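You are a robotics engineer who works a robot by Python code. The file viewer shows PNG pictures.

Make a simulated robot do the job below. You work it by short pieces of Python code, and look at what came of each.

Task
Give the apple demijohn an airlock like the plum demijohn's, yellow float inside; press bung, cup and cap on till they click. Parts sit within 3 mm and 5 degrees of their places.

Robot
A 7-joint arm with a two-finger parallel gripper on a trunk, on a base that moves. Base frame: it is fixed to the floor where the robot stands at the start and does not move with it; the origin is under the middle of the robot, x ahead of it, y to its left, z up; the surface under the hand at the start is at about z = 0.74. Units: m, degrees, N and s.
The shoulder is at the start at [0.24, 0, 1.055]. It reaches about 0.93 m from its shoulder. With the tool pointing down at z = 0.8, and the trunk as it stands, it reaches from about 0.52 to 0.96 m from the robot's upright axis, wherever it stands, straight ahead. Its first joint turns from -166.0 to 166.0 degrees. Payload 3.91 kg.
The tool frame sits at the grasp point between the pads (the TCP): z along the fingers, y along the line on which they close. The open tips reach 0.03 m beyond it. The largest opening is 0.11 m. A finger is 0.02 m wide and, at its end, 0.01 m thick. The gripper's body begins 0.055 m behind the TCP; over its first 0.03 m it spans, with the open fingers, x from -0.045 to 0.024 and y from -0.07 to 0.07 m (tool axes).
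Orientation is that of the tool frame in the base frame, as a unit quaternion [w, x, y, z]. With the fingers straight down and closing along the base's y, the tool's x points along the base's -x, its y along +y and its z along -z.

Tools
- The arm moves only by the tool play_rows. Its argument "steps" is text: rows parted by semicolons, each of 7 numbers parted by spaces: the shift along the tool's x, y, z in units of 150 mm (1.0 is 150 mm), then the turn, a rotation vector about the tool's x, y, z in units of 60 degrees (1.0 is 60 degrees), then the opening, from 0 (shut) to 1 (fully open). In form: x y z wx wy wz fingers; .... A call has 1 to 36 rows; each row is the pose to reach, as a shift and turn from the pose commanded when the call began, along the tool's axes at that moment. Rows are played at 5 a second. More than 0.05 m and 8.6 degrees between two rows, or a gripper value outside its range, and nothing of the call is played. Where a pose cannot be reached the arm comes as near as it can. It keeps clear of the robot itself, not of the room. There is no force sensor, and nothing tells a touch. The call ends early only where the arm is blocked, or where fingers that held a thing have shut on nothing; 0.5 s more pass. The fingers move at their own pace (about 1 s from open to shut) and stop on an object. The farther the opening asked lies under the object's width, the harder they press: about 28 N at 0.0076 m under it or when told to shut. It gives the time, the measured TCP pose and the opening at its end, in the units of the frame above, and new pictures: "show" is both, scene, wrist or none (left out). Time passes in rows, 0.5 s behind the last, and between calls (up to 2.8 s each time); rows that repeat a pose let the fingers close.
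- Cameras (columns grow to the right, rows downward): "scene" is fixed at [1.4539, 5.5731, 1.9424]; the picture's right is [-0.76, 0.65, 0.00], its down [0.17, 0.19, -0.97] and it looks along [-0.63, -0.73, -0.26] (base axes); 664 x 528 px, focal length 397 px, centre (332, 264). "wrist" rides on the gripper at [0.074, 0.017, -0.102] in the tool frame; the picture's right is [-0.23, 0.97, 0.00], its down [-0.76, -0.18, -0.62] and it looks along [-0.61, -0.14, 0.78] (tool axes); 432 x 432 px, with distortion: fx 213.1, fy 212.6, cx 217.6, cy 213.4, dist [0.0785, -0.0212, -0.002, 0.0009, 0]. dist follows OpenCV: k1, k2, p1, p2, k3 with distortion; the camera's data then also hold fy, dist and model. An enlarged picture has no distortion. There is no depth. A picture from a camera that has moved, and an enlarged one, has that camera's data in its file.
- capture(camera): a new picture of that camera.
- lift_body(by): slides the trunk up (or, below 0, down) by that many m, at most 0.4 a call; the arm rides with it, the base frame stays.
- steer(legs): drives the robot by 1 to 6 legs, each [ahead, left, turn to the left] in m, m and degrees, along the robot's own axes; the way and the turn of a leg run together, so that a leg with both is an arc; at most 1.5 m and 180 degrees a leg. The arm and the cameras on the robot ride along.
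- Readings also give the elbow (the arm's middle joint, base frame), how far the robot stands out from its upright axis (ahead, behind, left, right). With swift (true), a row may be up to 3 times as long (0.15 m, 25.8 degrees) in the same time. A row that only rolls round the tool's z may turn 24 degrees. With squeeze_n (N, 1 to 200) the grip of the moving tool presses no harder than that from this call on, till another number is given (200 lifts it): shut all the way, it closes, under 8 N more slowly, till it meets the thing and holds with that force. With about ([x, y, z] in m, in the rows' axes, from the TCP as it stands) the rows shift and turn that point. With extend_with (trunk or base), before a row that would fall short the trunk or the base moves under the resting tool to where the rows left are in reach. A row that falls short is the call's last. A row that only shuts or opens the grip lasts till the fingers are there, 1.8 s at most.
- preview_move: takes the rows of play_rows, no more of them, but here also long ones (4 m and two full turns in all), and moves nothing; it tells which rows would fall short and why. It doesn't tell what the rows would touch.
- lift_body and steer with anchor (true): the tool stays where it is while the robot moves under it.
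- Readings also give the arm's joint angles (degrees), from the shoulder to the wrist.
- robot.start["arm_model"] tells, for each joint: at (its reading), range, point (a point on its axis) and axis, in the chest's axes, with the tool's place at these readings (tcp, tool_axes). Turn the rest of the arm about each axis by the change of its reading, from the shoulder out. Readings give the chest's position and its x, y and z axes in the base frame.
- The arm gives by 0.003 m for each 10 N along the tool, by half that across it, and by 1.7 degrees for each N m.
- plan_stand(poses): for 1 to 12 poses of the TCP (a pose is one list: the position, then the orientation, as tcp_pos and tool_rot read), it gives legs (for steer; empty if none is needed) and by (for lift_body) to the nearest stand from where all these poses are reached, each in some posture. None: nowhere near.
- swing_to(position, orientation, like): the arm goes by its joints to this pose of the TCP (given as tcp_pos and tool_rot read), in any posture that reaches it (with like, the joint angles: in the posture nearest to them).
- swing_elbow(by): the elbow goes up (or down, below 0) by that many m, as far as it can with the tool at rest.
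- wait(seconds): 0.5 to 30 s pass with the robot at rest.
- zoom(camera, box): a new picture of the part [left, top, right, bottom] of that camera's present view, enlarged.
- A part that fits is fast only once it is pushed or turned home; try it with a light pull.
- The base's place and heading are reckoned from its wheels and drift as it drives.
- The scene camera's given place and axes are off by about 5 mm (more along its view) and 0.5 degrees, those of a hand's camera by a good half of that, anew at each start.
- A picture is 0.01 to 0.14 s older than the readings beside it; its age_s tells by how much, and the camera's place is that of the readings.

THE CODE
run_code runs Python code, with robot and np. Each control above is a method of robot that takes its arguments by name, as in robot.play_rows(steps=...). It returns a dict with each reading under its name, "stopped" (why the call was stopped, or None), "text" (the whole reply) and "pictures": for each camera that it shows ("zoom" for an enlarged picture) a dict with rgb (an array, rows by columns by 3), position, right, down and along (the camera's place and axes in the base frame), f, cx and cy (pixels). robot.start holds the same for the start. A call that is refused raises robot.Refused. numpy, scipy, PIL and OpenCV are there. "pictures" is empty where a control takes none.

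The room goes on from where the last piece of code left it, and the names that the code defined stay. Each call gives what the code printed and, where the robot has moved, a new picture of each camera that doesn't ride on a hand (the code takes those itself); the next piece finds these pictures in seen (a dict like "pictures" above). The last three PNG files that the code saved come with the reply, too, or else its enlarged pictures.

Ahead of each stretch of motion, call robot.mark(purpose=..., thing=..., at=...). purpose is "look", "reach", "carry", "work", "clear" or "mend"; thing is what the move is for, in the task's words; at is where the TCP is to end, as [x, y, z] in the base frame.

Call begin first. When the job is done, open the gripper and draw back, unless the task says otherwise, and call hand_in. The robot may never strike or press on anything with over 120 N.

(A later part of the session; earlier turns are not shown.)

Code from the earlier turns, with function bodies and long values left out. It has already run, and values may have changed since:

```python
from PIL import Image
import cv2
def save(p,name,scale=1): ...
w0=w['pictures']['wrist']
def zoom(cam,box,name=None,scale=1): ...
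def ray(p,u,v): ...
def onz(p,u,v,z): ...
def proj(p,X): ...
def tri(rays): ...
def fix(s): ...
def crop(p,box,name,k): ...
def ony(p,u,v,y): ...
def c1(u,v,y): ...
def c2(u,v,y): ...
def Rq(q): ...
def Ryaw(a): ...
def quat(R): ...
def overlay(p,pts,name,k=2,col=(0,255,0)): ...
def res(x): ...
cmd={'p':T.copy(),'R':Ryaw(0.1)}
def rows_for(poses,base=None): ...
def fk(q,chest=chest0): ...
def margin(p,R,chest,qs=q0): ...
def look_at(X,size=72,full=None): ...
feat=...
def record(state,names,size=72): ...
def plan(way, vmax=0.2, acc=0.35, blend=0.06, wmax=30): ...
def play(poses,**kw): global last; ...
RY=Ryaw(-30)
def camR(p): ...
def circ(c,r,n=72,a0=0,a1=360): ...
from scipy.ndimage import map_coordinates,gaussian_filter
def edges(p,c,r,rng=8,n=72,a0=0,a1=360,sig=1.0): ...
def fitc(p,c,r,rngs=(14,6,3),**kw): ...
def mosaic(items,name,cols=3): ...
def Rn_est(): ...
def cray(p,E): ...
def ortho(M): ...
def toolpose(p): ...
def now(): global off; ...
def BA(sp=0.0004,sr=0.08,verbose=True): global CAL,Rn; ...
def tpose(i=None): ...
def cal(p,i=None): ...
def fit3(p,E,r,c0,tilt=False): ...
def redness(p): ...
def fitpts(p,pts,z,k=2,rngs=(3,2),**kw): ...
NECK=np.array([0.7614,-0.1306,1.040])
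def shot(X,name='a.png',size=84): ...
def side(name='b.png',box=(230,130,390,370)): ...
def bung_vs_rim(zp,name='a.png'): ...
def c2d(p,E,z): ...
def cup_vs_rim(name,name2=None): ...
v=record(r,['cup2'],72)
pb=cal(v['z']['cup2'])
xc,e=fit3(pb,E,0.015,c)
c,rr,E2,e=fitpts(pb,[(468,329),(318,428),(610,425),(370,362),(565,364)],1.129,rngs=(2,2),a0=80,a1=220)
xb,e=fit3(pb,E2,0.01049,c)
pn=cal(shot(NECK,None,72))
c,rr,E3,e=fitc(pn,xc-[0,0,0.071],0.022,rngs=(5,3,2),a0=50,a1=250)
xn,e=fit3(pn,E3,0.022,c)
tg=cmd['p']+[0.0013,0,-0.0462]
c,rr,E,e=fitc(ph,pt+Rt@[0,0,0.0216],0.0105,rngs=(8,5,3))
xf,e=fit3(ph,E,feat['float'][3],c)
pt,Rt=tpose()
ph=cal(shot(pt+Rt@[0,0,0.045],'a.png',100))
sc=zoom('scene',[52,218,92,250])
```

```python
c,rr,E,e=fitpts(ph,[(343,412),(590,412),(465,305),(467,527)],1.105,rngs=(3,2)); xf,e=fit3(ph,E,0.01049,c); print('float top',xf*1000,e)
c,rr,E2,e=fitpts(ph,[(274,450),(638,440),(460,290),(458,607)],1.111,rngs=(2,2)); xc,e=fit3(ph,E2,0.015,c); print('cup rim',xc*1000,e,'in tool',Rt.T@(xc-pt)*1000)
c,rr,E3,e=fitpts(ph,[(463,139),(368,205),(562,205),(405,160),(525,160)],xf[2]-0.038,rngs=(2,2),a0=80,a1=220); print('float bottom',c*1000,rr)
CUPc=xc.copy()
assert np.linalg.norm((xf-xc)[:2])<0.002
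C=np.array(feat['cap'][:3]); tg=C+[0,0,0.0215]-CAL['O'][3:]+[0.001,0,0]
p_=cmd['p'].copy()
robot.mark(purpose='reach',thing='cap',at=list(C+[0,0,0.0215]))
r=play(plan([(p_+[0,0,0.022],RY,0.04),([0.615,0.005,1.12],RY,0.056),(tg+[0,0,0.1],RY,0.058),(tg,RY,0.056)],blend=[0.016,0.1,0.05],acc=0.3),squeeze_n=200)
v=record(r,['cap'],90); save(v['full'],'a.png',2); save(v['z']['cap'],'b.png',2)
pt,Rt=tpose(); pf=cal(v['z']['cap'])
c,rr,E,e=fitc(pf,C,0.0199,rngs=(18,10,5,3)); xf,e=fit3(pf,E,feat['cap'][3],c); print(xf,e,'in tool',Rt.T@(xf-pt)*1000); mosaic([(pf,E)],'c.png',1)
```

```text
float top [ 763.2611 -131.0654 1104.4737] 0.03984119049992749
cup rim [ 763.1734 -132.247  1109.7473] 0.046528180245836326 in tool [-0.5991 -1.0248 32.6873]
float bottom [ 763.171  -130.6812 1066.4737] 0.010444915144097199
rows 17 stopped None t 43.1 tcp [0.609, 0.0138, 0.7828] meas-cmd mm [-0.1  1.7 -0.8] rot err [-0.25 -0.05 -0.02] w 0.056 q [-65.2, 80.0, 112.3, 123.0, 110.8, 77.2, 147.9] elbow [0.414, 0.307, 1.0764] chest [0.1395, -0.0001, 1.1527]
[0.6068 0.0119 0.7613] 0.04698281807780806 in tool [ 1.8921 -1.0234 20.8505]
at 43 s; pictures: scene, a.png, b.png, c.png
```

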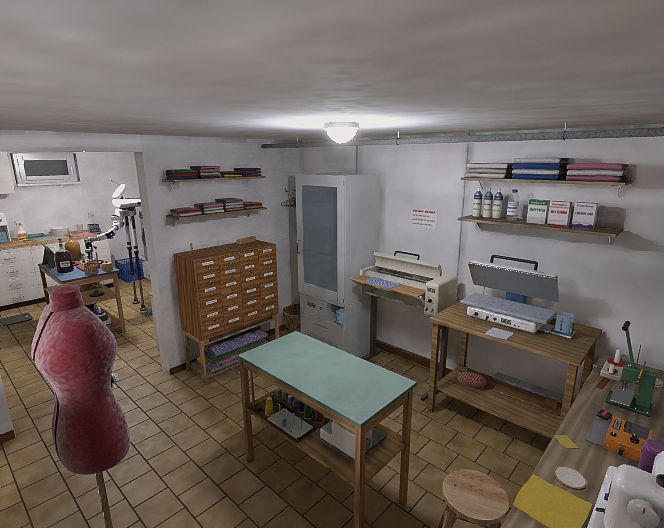

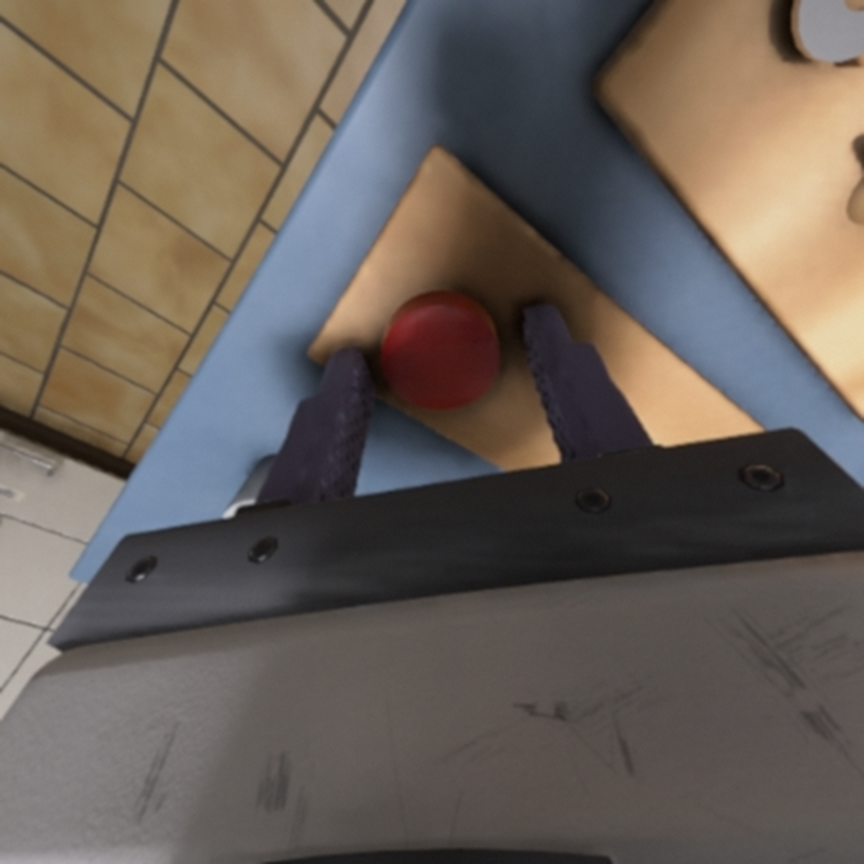

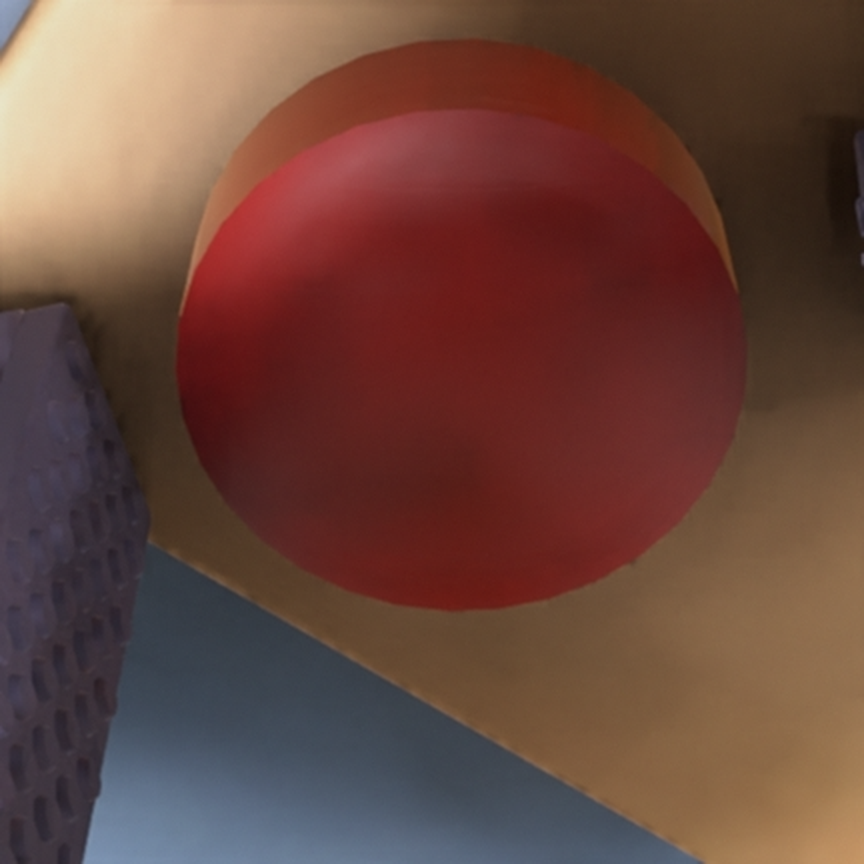

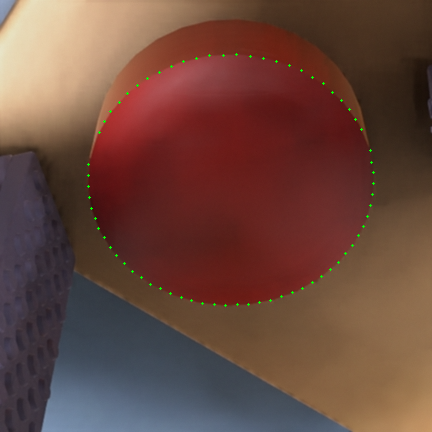

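```python
c,rr,E,e=fitpts(pf,[(465,39),(210,195),(715,192),(300,88),(620,84)],xf[2]-0.012,rngs=(2,2),a0=80,a1=220); print('cap bottom',c*1000,rr,xf*1000)
tg=cmd['p']+[xf[0]-pt[0],xf[1]-pt[1],0]
r=play([(tg,RY,0.05),(tg,RY,0.0)])
assert r['stopped'] is None and 0.036<r['width']<0.042
robot.mark(purpose='carry',thing='cap',at=[0.7614,-0.131,1.135])
r=play(plan([([tg[0]+0.005,tg[1]-0.004,1.185],RY,0),([0.763,-0.1315,1.178],RY,0)],blend=0.11,acc=0.3))
v=record(r,['cup2'],80); save(v['z']['cup2'],'a.png',2)
pt,Rt=tpose(); ph=cal(shot(pt+Rt@[0,0,0.025],'b.png',84))
c,rr,E,e=fitc(ph,pt+Rt@[0,0,0.021],0.0199,rngs=(12,8,5,3))
for tl in (True,False):
    xf,e=fit3(ph,E,feat['cap'][3],c,tl); print(xf,e,'in tool',Rt.T@(xf[:3]-pt)*1000)
sc=zoom('scene',[52,218,92,250]); crop(sc,(220,70,390,320),'c.png',4)
```

```text
cap bottom [606.9653  11.7757 749.3394] 0.0200078514467487 [606.8328  11.8516 761.3394]
rows 2 stopped None t 44.3 tcp [0.6084, 0.0131, 0.7811] meas-cmd mm [ 1.4  1.  -2.5] rot err [-0.36 -0.02 -0.02] w 0.0391 q [-65.4, 80.1, 112.4, 123.4, 110.9, 77.2, 147.6] elbow [0.4157, 0.3069, 1.0774] chest [0.1395, -0.0001, 1.1527]
rows 18 stopped None t 48.3 tcp [0.7626, -0.1303, 1.1774] meas-cmd mm [-0.4  1.2 -0.6] rot err [-0.33  0.09 -0.02] w 0.0391 q [-30.9, 110.6, 77.7, 83.2, 70.2, 103.7, 153.0] elbow [0.5415, 0.1425, 1.285] chest [0.14, -0.0008, 1.1516]
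[ 0.7625 -0.1315  1.1559 -0.0039 -0.0101] 0.04359394628295798 in tool [ 0.4241  0.0463 20.7522]
[ 0.7626 -0.1315  1.1558] 0.06205357845728107 in tool [ 0.3706  0.0684 20.8511]
at 48 s; pictures: scene, a.png, b.png, c.png
```

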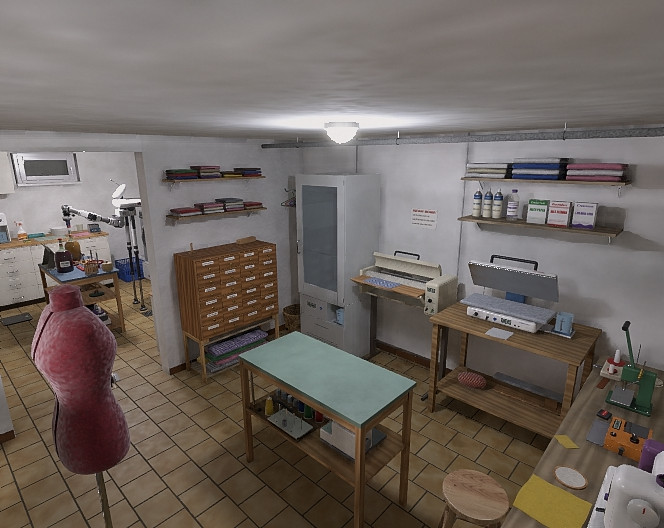

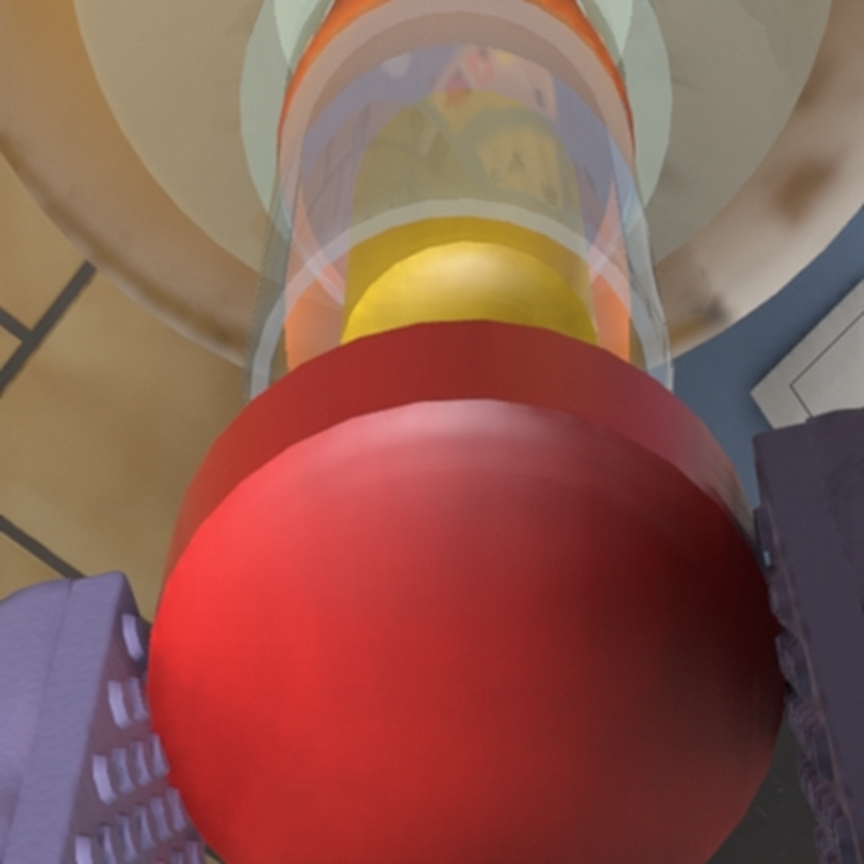

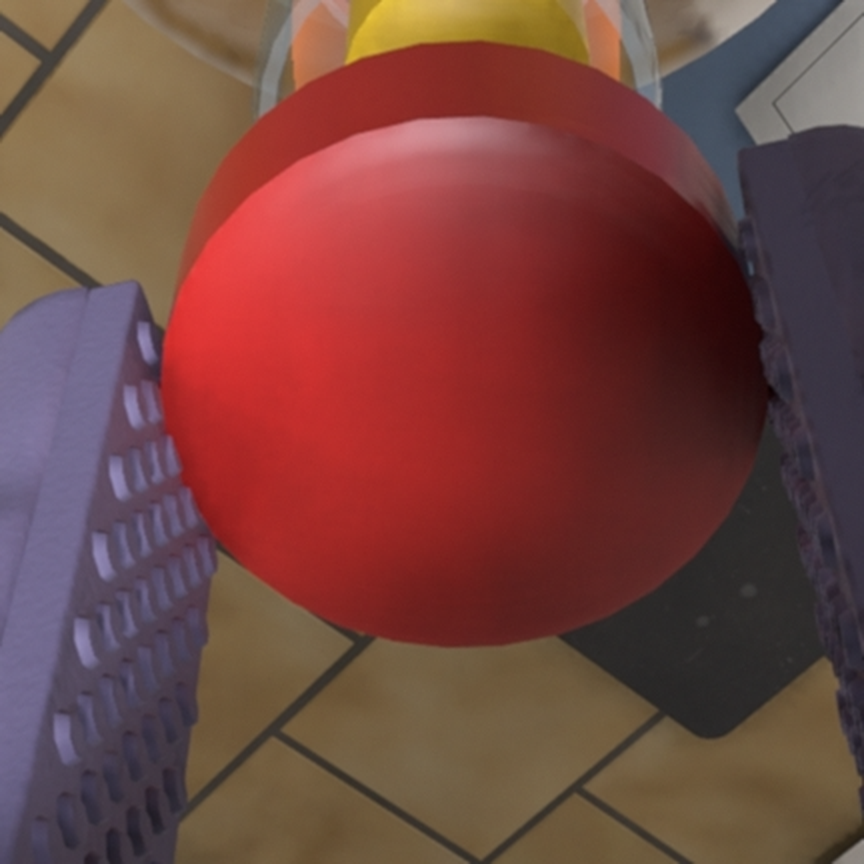

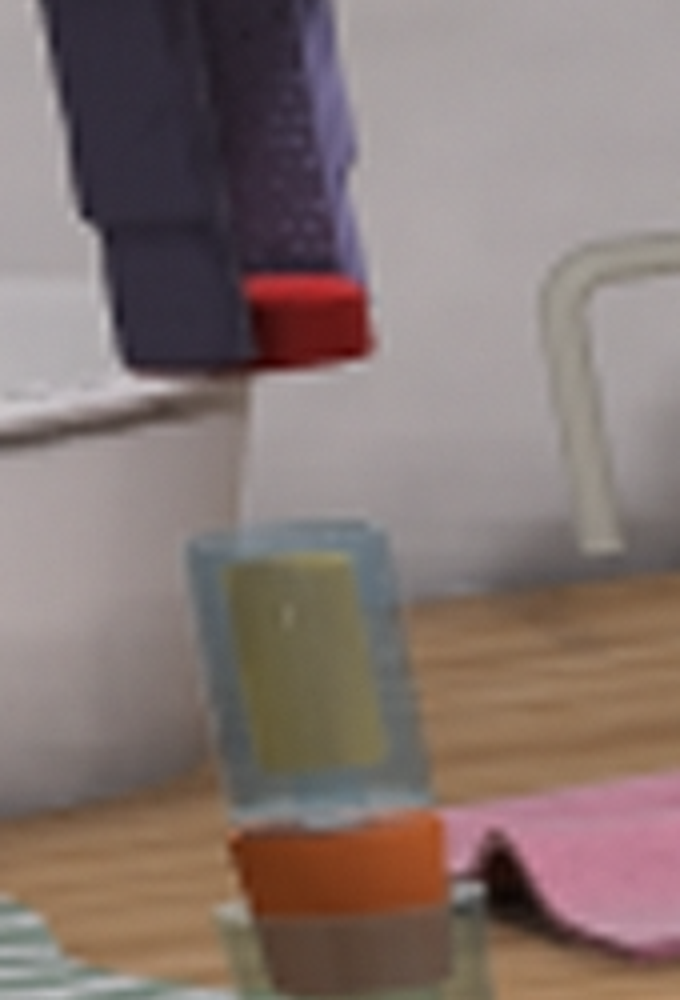

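```python
hcap=Rt.T@(xf-pt); CAPc=xf.copy()
pb=cal(v['z']['cup2'])
c,rr,E,e=fitpts(pb,[(270,378),(650,372),(458,216),(352,246),(583,257),(287,315),(631,310)],1.1105,rngs=(2,2),a0=62,a1=238); xc,e=fit3(pb,E,0.015,c); print('cup',c*1000,rr,xc*1000,e)
c,rr,E2,e=fitpts(pb,[(342,338),(597,335),(470,241),(385,270),(555,270)],1.105,rngs=(2,2),a0=70,a1=230); xb,e=fit3(pb,E2,0.01049,c); print('float top',c*1000,rr,xb*1000,e)
pn=cal(shot(NECK,None,72)); c,rr,E3,e=fitc(pn,xc-[0,-0.001,0.071],0.022,rngs=(6,3,2),a0=50,a1=250); xn,e=fit3(pn,E3,0.022,c); print('neck',xn*1000,e)
print('cap',CAPc*1000)
mosaic([(pb,np.r_[E,E2]),(pn,E3)],'a.png',2)
```

```text
cup [ 762.7819 -131.6446 1110.5   ] 0.014885848593129662 [ 763.2154 -132.0181 1109.1801] 0.039133363587702676
float top [ 763.0146 -130.5524 1105.    ] 0.010435923868571804 [ 763.2678 -130.7679 1104.2272] 0.029941613287907076
neck [ 763.0863 -130.9597 1038.5585] 0.03716366238736252
cap [ 762.5554 -131.5262 1155.7842]
at 48 s; pictures: a.png
```

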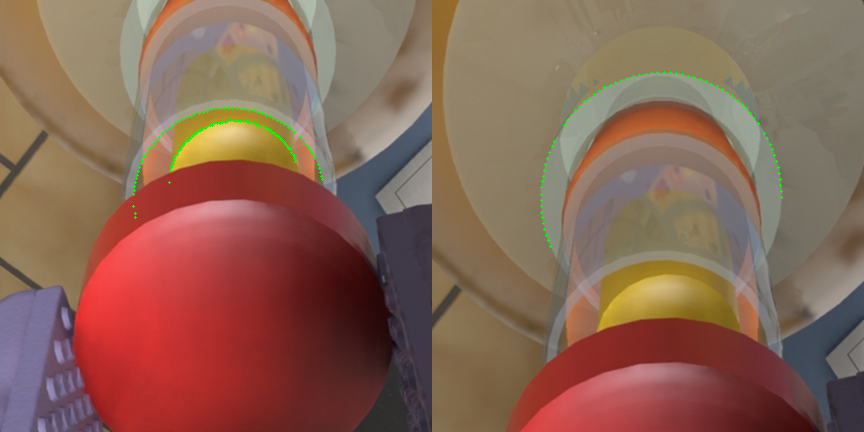

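```python
seatk=cmd['p']+[0.0005,-0.0004,-0.0438]
robot.mark(purpose='work',thing='cap',at=list(seatk))
r=play([(seatk+[0,0,d],RY,0) for d in (0.039,0.029,0.019,0.012,0.007,0.003,0,-0.003,-0.006,-0.009)])
def cap_vs_neck(name,name2=None):
    pt,Rt=tpose(); p=cal(zoom('wrist',[162,95,282,215],name2,2))
    c,rr,E,e=fitc(p,pt+Rt@hcap,0.0199,rngs=(8,4,2)); xc,e1=fit3(p,E,feat['cap'][3],c); print('tilt fit',fit3(p,E,feat['cap'][3],c,True))
    best=None
    for dz in np.arange(0.068,0.086,0.002):
        try:
            c,rr,E2,e=fitc(p,xc-[0,-0.0008,dz],0.022,rngs=(3,2,2),a0=55,a1=245); xr,e2=fit3(p,E2,0.022,c)
            sc_=np.linalg.norm((xr-xc)[:2])*100+e2
            if best is None or sc_<best[3]: best=(xr,e2,E2,sc_)
        except Exception as ex: pass
    xr,e2,E2,_=best
    print('cap in tool',Rt.T@(xc-pt)*1000,e1,'neck in tool',Rt.T@(xr-pt)*1000,e2,'cap-neck',(xc-xr)*1000); mosaic([(p,np.r_[E,E2])],name,1); return p
pq=cap_vs_neck('a.png','b.png')
sc=zoom('scene',[52,218,92,250]); crop(sc,(80,160,390,480),'c.png',4)
```

```text
rows 10 stopped None t 50.4 tcp [0.7616, -0.1297, 1.1339] meas-cmd mm [-1.9  2.2  8.7] rot err [-0.2  -0.3   0.09] w 0.0391 q [-32.0, 107.1, 80.0, 87.5, 73.2, 100.0, 151.5] elbow [0.5502, 0.1519, 1.2654] chest [0.1375, -0.0003, 1.1509]
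tilt fit (array([ 0.763 , -0.1319,  1.1031, -0.0025, -0.0154]), np.float64(0.03618927611831676))
cap in tool [ 0.2374  0.0842 21.0669] 0.077304830665475 neck in tool [ 0.4284  0.4294 94.7217] 0.05243233747151552 cap-neck [-0.1516 -0.4597 73.6542]
at 50 s; pictures: scene, b.png, a.png, c.png
```

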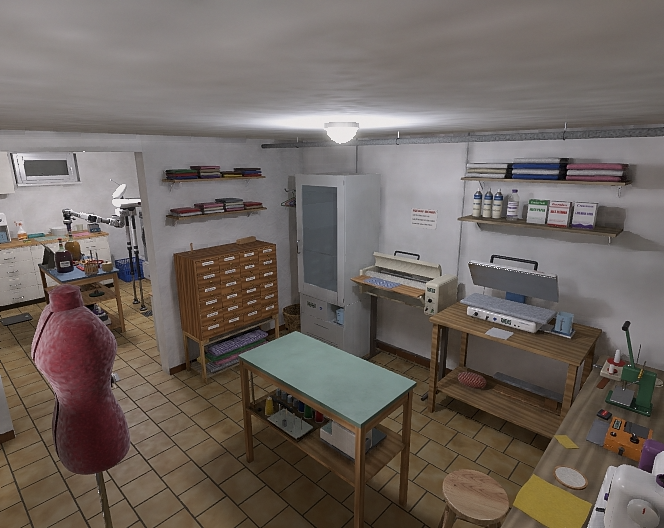

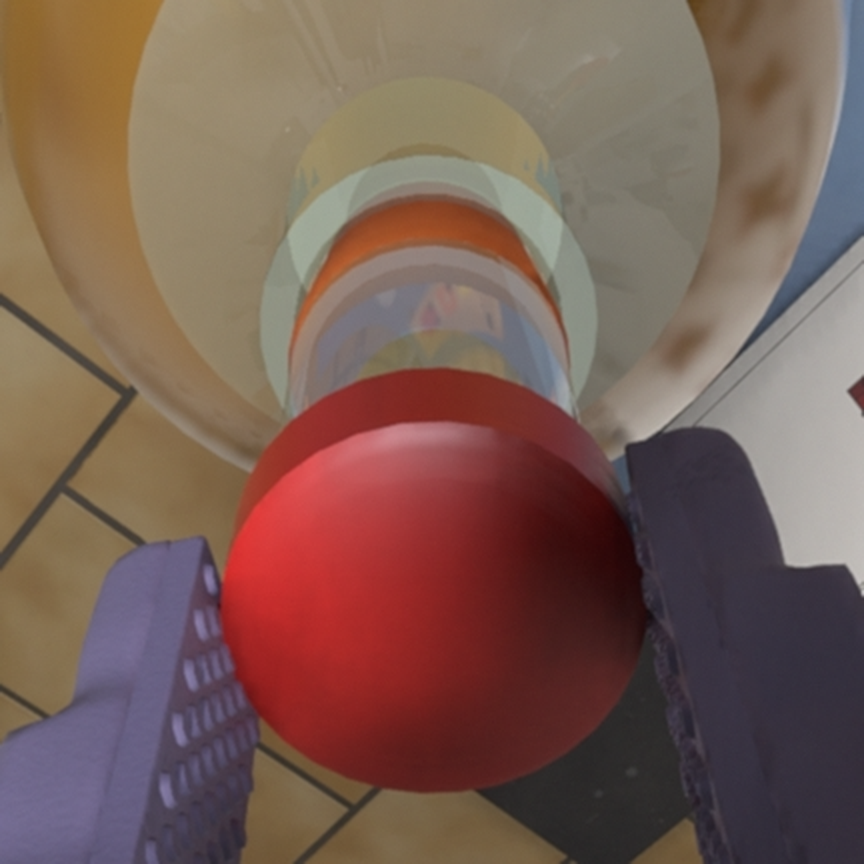

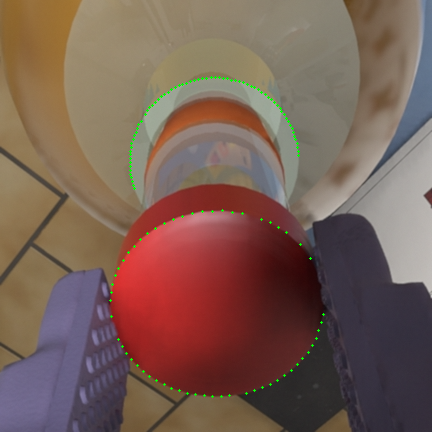

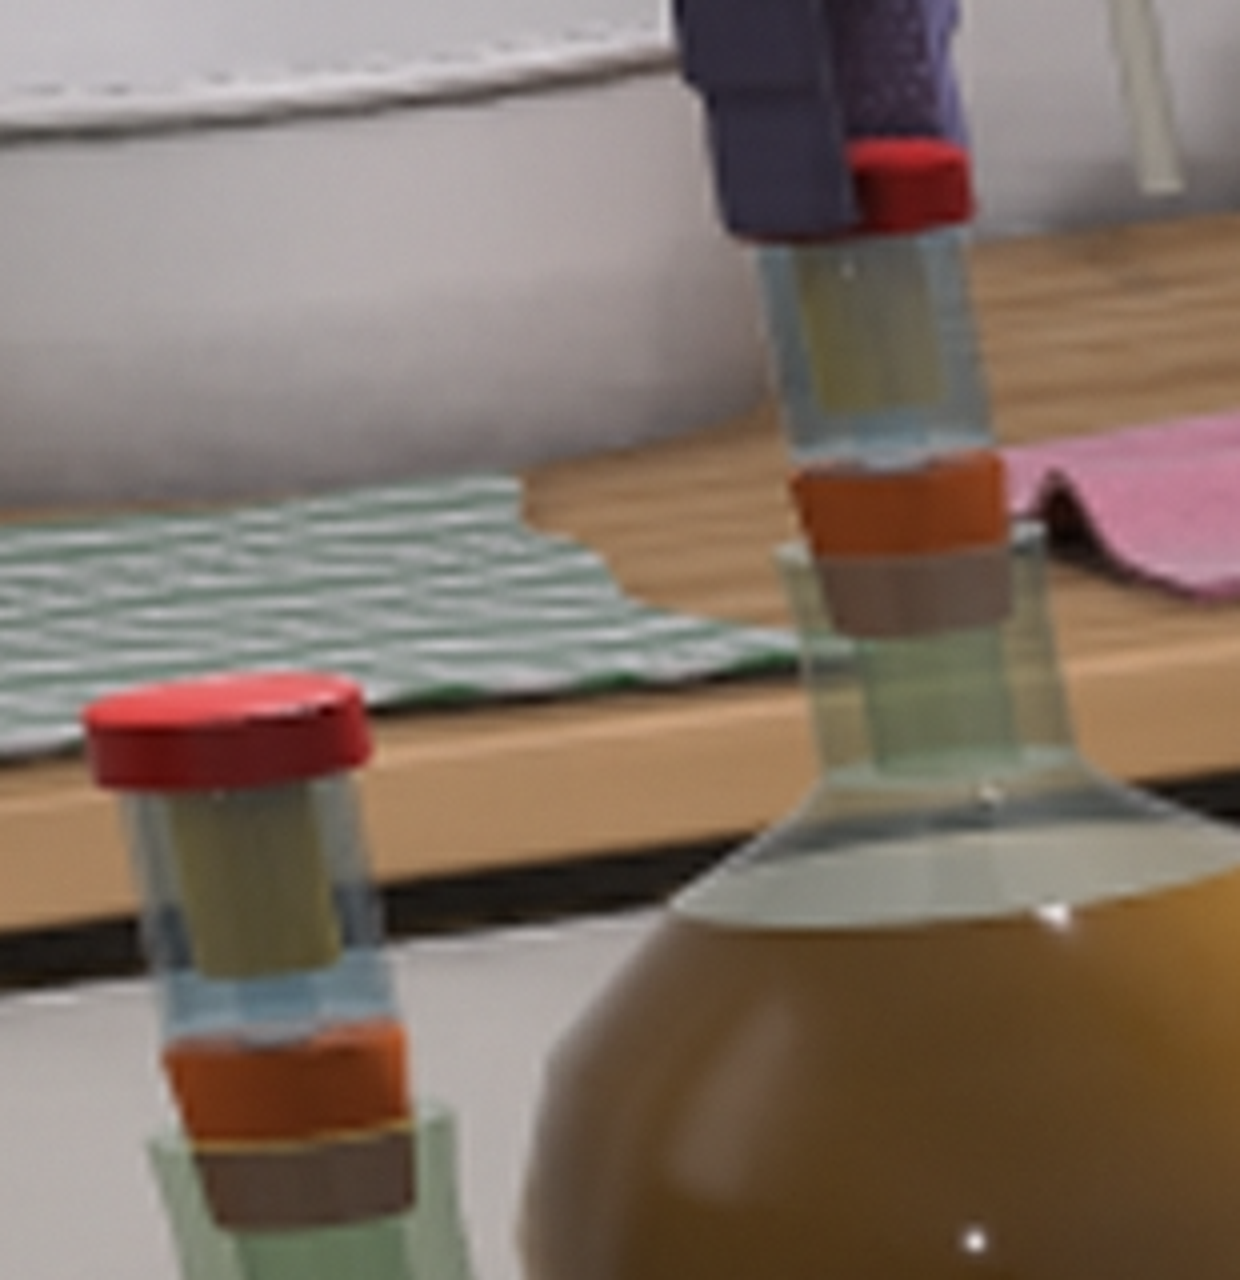

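```python
neut=seatk+[0,0,0.0003]
robot.mark(purpose='work',thing='cap',at=list(neut+[0,0,0.002]))
r=play([(neut+[0,0,d],RY,0) for d in (-0.0045,0.0,0.002)])
pq2=cap_vs_neck('a.png','b.png')
a=cv2.cvtColor(pq['rgb'].astype(np.uint8),cv2.COLOR_RGB2GRAY).astype(np.float32); b=cv2.cvtColor(pq2['rgb'].astype(np.uint8),cv2.COLOR_RGB2GRAY).astype(np.float32)
for im in (a,b):
    g=np.abs(np.gradient(gaussian_filter(im[:,208:222].mean(1),0.8))); print([(j+round(float((g[j-1]-g[j+1])/(2*(g[j-1]-2*g[j]+g[j+1]))),2)) for j in range(30,400) if g[j]>2.5 and g[j]>=g[j-1] and g[j]>g[j+1]])
```

```text
rows 3 stopped None t 51.2 tcp [0.7619, -0.1305, 1.1329] meas-cmd mm [-1.6  1.4 -3.6] rot err [-0.05  0.25  0.09] w 0.0391 q [-31.9, 107.3, 80.0, 87.0, 72.7, 100.5, 151.7] elbow [0.5504, 0.1516, 1.2621] chest [0.1399, -0.0009, 1.1494]
tilt fit (array([ 0.7631, -0.132 ,  1.1148, -0.0028, -0.0151]), np.float64(0.05209498885897122))
cap in tool [ 0.1672  0.0588 20.5792] 0.08159758976050081 neck in tool [ 0.7116  0.4415 94.418 ] 0.04739495952762614 cap-neck [ 0.1356 -0.6687 73.8387]
[71.7, 77.32, 90.49, 96.65, 122.63, 131.84, 183.73, 210.71, 221.3, 395.92]
[72.03, 76.47, 90.37, 95.82, 118.23, 122.99, 132.16, 164.39, 184.91, 212.11, 222.56, 240.21, 397.53]
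at 51 s; pictures: scene, b.png, a.png
```

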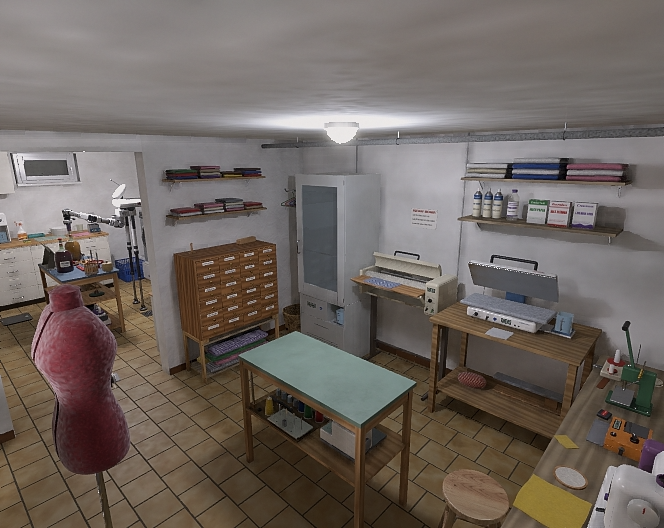

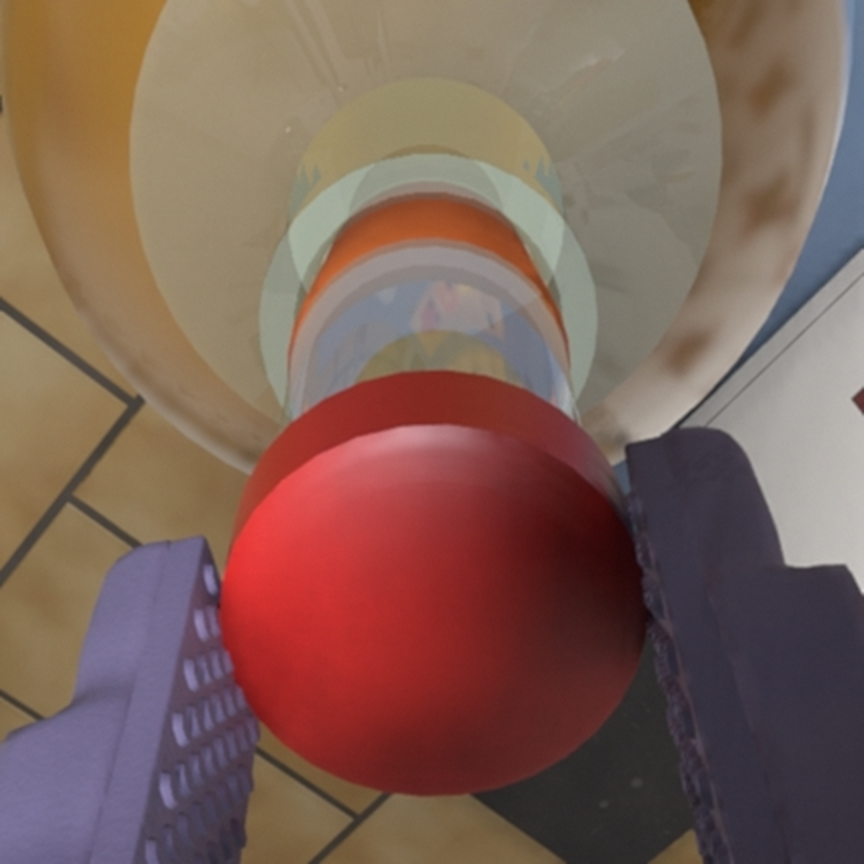

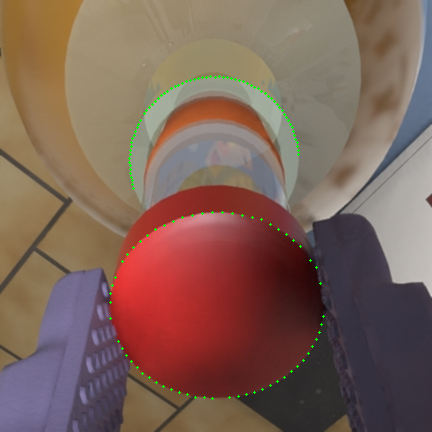

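```python
robot.mark(purpose='clear',thing='cap',at=[0.66,-0.07,1.19])
r=play([(cmd['p'].copy(),RY,0.066)])
hcap=hcap+[0,0,0.002]
pq3=cap_vs_neck('a.png','b.png')
```

```text
rows 1 stopped None t 52.2 tcp [0.763, -0.1302, 1.1353] meas-cmd mm [-0.5  1.7 -1.2] rot err [0.09 0.33 0.09] w 0.066 q [-31.8, 107.4, 79.9, 86.8, 72.6, 100.7, 151.8] elbow [0.5464, 0.148, 1.26] chest [0.1398, -0.0009, 1.1498]
tilt fit (array([ 0.763 , -0.1323,  1.1139, -0.0024, -0.0164]), np.float64(0.043714547606743176))
cap in tool [ 0.0553 -0.2832 21.4816] 0.07743914617338352 neck in tool [ 0.8372  0.3593 96.7529] 0.0494080283052456 cap-neck [ 0.2089 -1.0137 75.271 ]
at 52 s; pictures: scene, b.png, a.png
```

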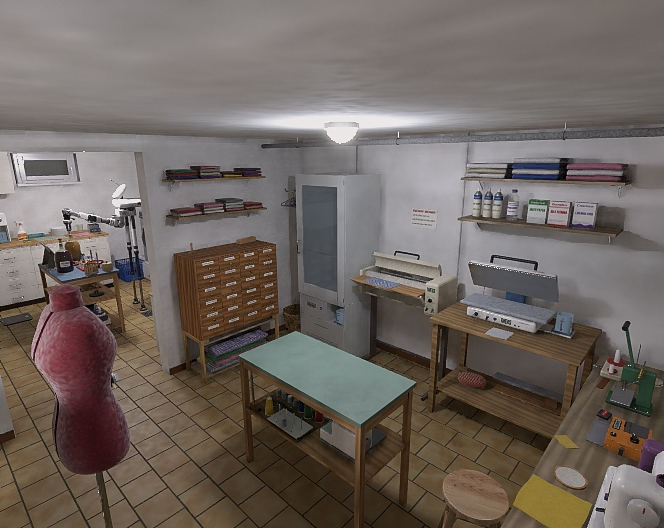

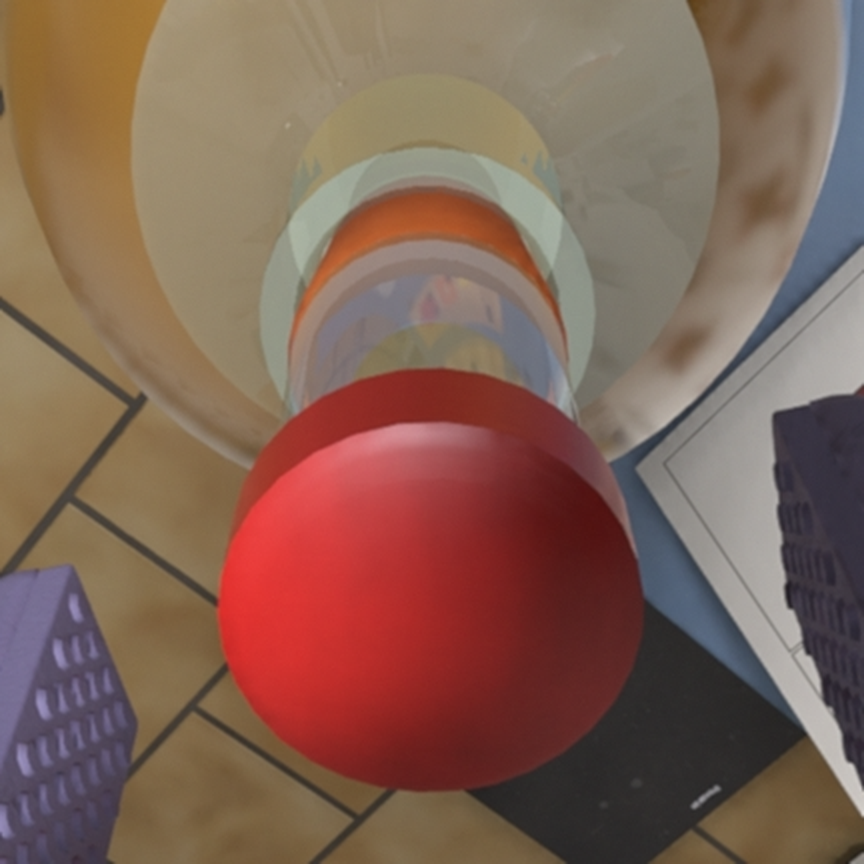

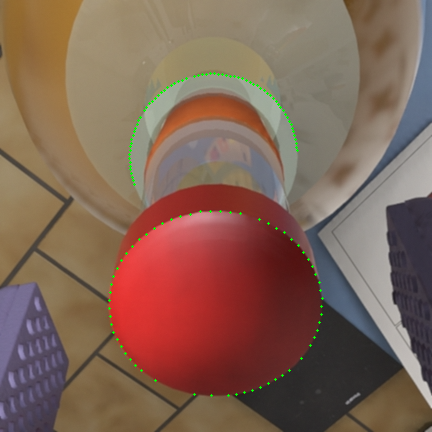

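```python
sc2=zoom('scene',[52,218,92,250])
box=(240,175,360,330)
ims=[Image.fromarray(s['rgb'].astype(np.uint8)).crop(box).resize((120*6,155*6),Image.BICUBIC) for s in (sc,sc2)]
Image.fromarray(np.hstack([np.array(i) for i in ims])).save('a.png')
pt,Rt=tpose()
pA=cal(zoom('wrist',[186,112,258,184],'b.png',2)); pB=cal(zoom('wrist',[185,138,257,210]))
c,rr,E,e=fitc(pB,pt+Rt@[0,-0.0003,0.0215],0.0199,rngs=(8,4,2),n=144); xk,e=fit3(pB,E,feat['cap'][3],c); print('cap',xk*1000,e,Rt.T@(xk-pt)*1000,fit3(pB,E,feat['cap'][3],c,True))
c,rr,E2,e=fitc(pA,pt+Rt@[0.0008,0.0004,0.0967],0.022,rngs=(4,3,2),a0=55,a1=245); xn,e=fit3(pA,E2,0.022,c); print('neck',xn*1000,e,Rt.T@(xn-pt)*1000,(xk-xn)*1000)
Image.fromarray(np.hstack([cv2.resize(p['rgb'].astype(np.uint8)[60:230,125:305],None,fx=3,fy=3,interpolation=cv2.INTER_CUBIC) for p in (pq,pq2,pq3)])).save('c.png')
```

```text
cap [ 763.1885 -132.4041 1113.5294] 0.07307994078851775 [ 0.0177 -0.2806 21.6058] (array([ 0.763 , -0.1323,  1.1139, -0.0005, -0.0156]), np.float64(0.034529464221115275))
neck [ 762.9217 -131.344  1038.4845] 0.039593224626124336 [ 0.8725  0.3736 96.6509] [ 0.2668 -1.0601 75.0449]
at 52 s; pictures: a.png, b.png, c.png
```

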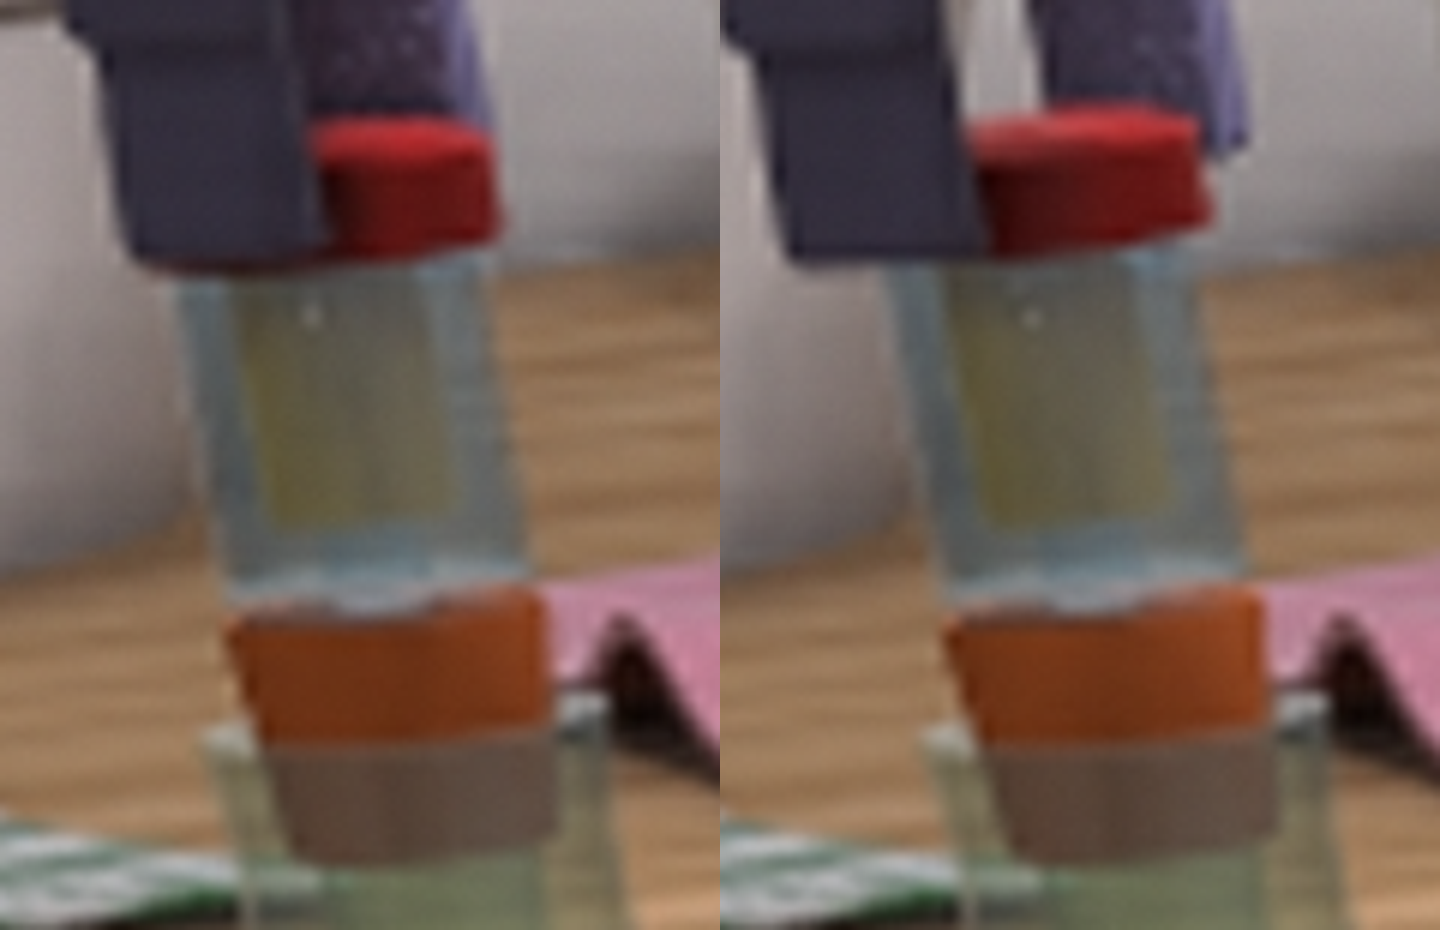

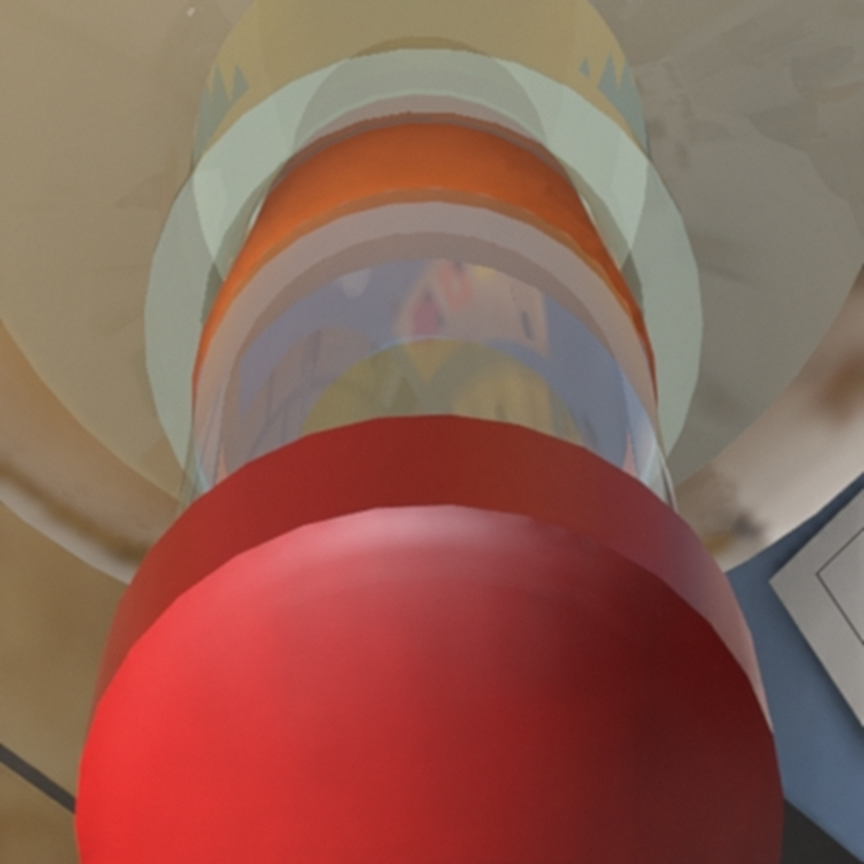

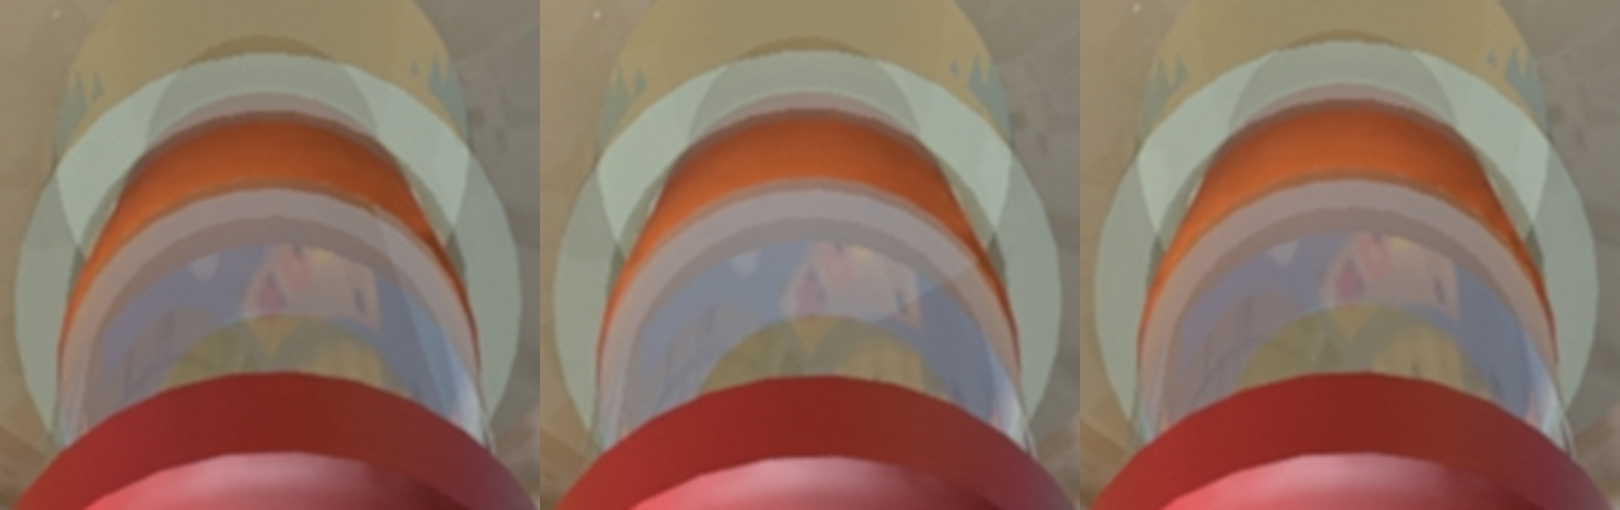

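```python
def stack(p,verbose=True):
    # all in the picture's own frame
    Rt=camR(p)@CAL['Rc'].T; pt=p['position']-Rt@CAL['tc']; out={}
    for n,g,r_,a0,a1 in [('cap',[0.0001,0,0.021],0.0199,0,360),('neck',[0.0007,0.0004,0.0955],0.022,55,245),('liq',[0.001,0.0005,0.160],0.04788,0,360)]:
        c,rr,E,e=fitc(p,pt+Rt@g,r_,rngs=(5,3,2),n=180,a0=a0,a1=a1); x,e=fit3(p,E,r_,c,n=='cap'); out[n]=Rt.T@(x[:3]-pt)*1000
    print({k:v.round(2) for k,v in out.items()},'cap-neck',(out['neck']-out['cap']).round(2),'cap-liq',(out['liq']-out['cap']).round(2))
for p in (pq,pq2,pq3): stack(p)
for k in range(2): stack(cal(zoom('wrist',[162,95,282,215])))
# plum demijohn's place from its foot in the first wrist picture, and from the scene view
f0=cal(w0,0); X=np.array([onz(f0,u/2,vv/2,0.742) for u,vv in [(745,347),(775,327),(810,323),(850,335)]]); print(X)
crop(w0,(350,140,432,230),'a.png',8)
sP=zoom('scene',[52,218,92,250]); crop(sP,(85,315,215,485),'b.png',7)
```

```text
{'cap': array([ 0.31,  0.04, 20.91]), 'neck': array([ 0.43,  0.43, 94.72]), 'liq': array([  1.32,   0.56, 158.6 ])} cap-neck [ 0.13  0.4  73.8 ] cap-liq [  1.01   0.52 137.68]
{'cap': array([ 0.3 ,  0.03, 20.33]), 'neck': array([ 0.72,  0.45, 94.38]), 'liq': array([  0.93,   0.79, 158.13])} cap-neck [ 0.42  0.41 74.06] cap-liq [  0.62   0.76 137.8 ]
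{'cap': array([ 0.2 , -0.29, 21.25]), 'neck': array([ 0.87,  0.37, 96.64]), 'liq': array([  0.99,   0.73, 160.32])} cap-neck [ 0.67  0.65 75.39] cap-liq [  0.79   1.02 139.07]
{'cap': array([ 0.21, -0.28, 21.24]), 'neck': array([ 0.86,  0.36, 96.65]), 'liq': array([  1.  ,   0.73, 160.31])} cap-neck [ 0.66  0.65 75.41] cap-liq [  0.79   1.02 139.08]
{'cap': array([ 0.21, -0.29, 21.24]), 'neck': array([ 0.86,  0.37, 96.68]), 'liq': array([  0.99,   0.73, 160.33])} cap-neck [ 0.65  0.65 75.44] cap-liq [  0.79   1.02 139.09]
[[0.8735 0.3709 0.742 ]
 [0.8505 0.402  0.742 ]
 [0.8553 0.4436 0.742 ]
 [0.8872 0.4986 0.742 ]]
at 52 s; pictures: a.png, b.png
```

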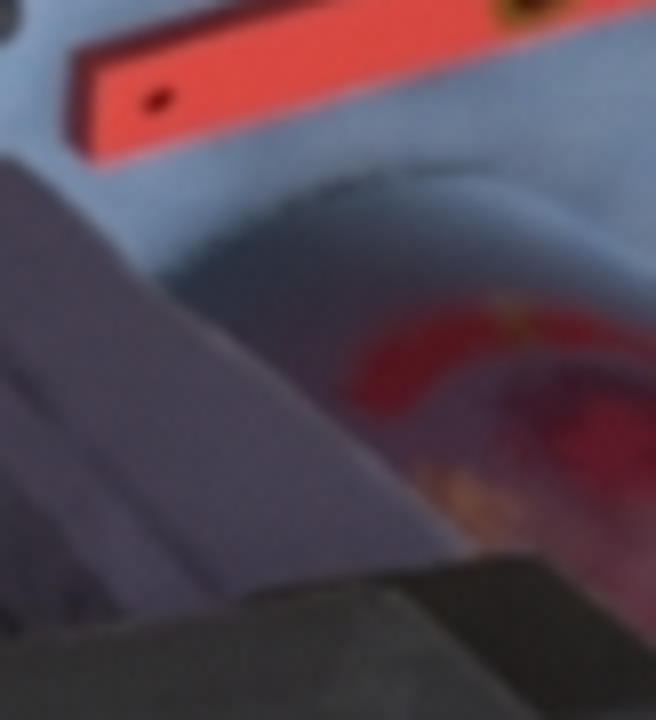

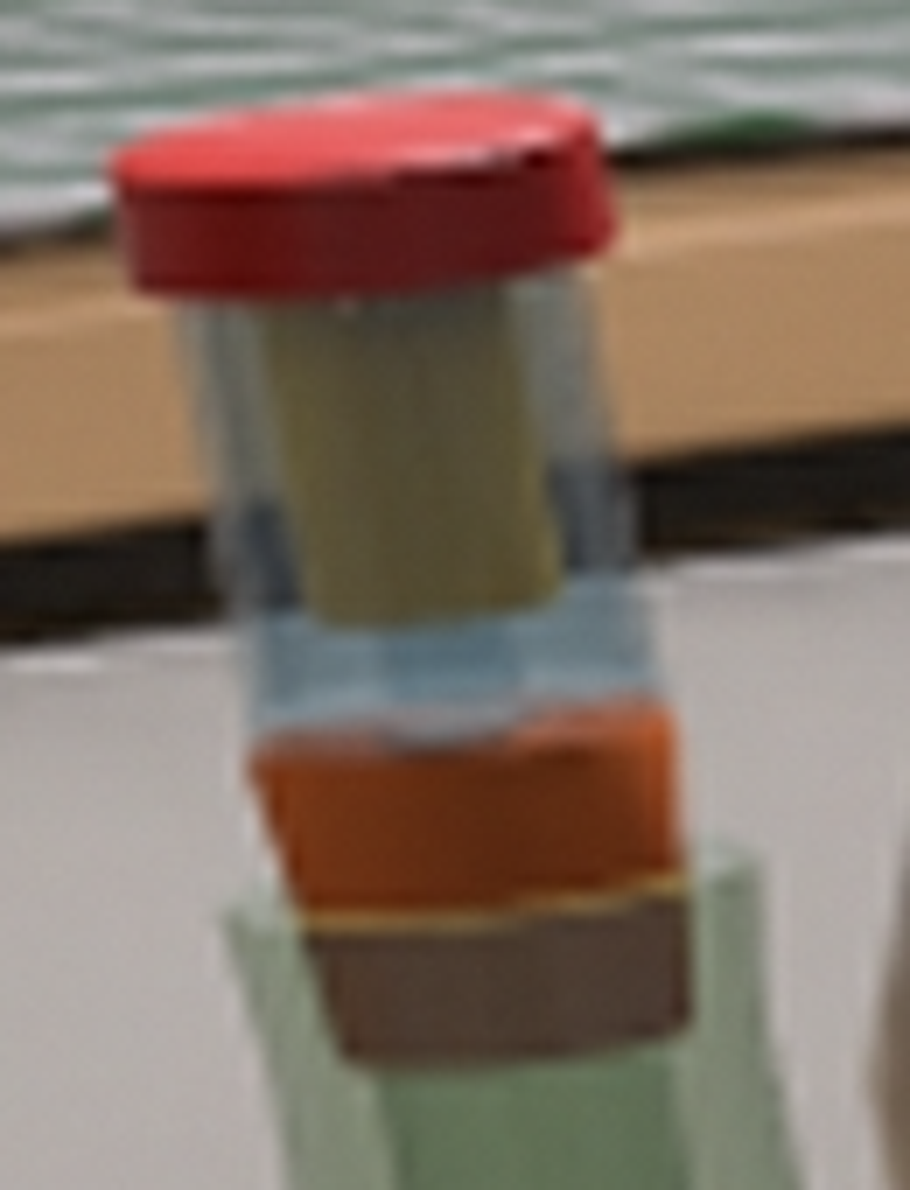

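```python
def front_z(s,axis_xy,rad,z0,chan):
    S=fix(s); im=s['rgb'].astype(float); ch=chan(im)
    d=S['position'][:2]-axis_xy; a0=np.degrees(np.arctan2(d[1],d[0])); zs=np.arange(z0-.005,z0+.005,.0001); prof=[]
    for zz_ in zs:
        Q=proj(S,circ([*axis_xy,zz_],rad,30,a0-5,a0+40)); prof.append(map_coordinates(ch,[Q[:,1]-.5,Q[:,0]-.5],order=1).mean())
    g=np.abs(np.gradient(gaussian_filter(np.array(prof),5))); return zs[g.argmax()]
red=lambda im: im[...,0]-im[...,1]
blue=lambda im: im[...,2]-im[...,0]
def heights(s,u,v_,y):
    A=ony(fix(s),u,v_,y); xy=A[:2]
    zb=front_z(s,xy,.0145,A[2]-.016,red); zr=front_z(s,xy,.0176,A[2],blue); zc=front_z(s,xy,.02,A[2]+.062,red)
    print(A,'bung bottom',zb,'rim',zr,'cap bottom',zc,'capbot-bungbot mm',(zc-zb)*1000,'capbot-rim',(zc-zr)*1000)
heights(sP,85+492/7,315+885/7,0.425)
heights(sc,85+492/7,315+885/7,0.425)
heights(sc,240+405/6,175+720/6,-0.1306)
heights(sP,240+405/6,175+720/6,-0.1306)
heights(sc2,240+405/6,175+720/6,-0.1306)
```

```text
[0.9284 0.425  1.0381] bung bottom 1.023205498025369 rim 1.0382054980253692 cap bottom 1.1002054980253693 capbot-bungbot mm 77.00000000000018 capbot-rim 62.00000000000006
[0.9284 0.425  1.0381] bung bottom 1.023205498025369 rim 1.0382054980253692 cap bottom 1.1001054980253693 capbot-bungbot mm 76.90000000000019 capbot-rim 61.90000000000006
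[ 0.7599 -0.1306  1.0387] bung bottom 1.0231340042082393 rim 1.0388340042082393 cap bottom 1.1000340042082395 capbot-bungbot mm 76.90000000000019 capbot-rim 61.200000000000145
[ 0.7599 -0.1306  1.0387] bung bottom 1.0230340042082393 rim 1.0388340042082393 cap bottom 1.1018340042082393 capbot-bungbot mm 78.79999999999998 capbot-rim 62.99999999999994
[ 0.7599 -0.1306  1.0387] bung bottom 1.0233340042082393 rim 1.0388340042082393 cap bottom 1.1018340042082393 capbot-bungbot mm 78.50000000000001 capbot-rim 62.99999999999994
at 52 s; pictures: none, as the robot has not moved
```

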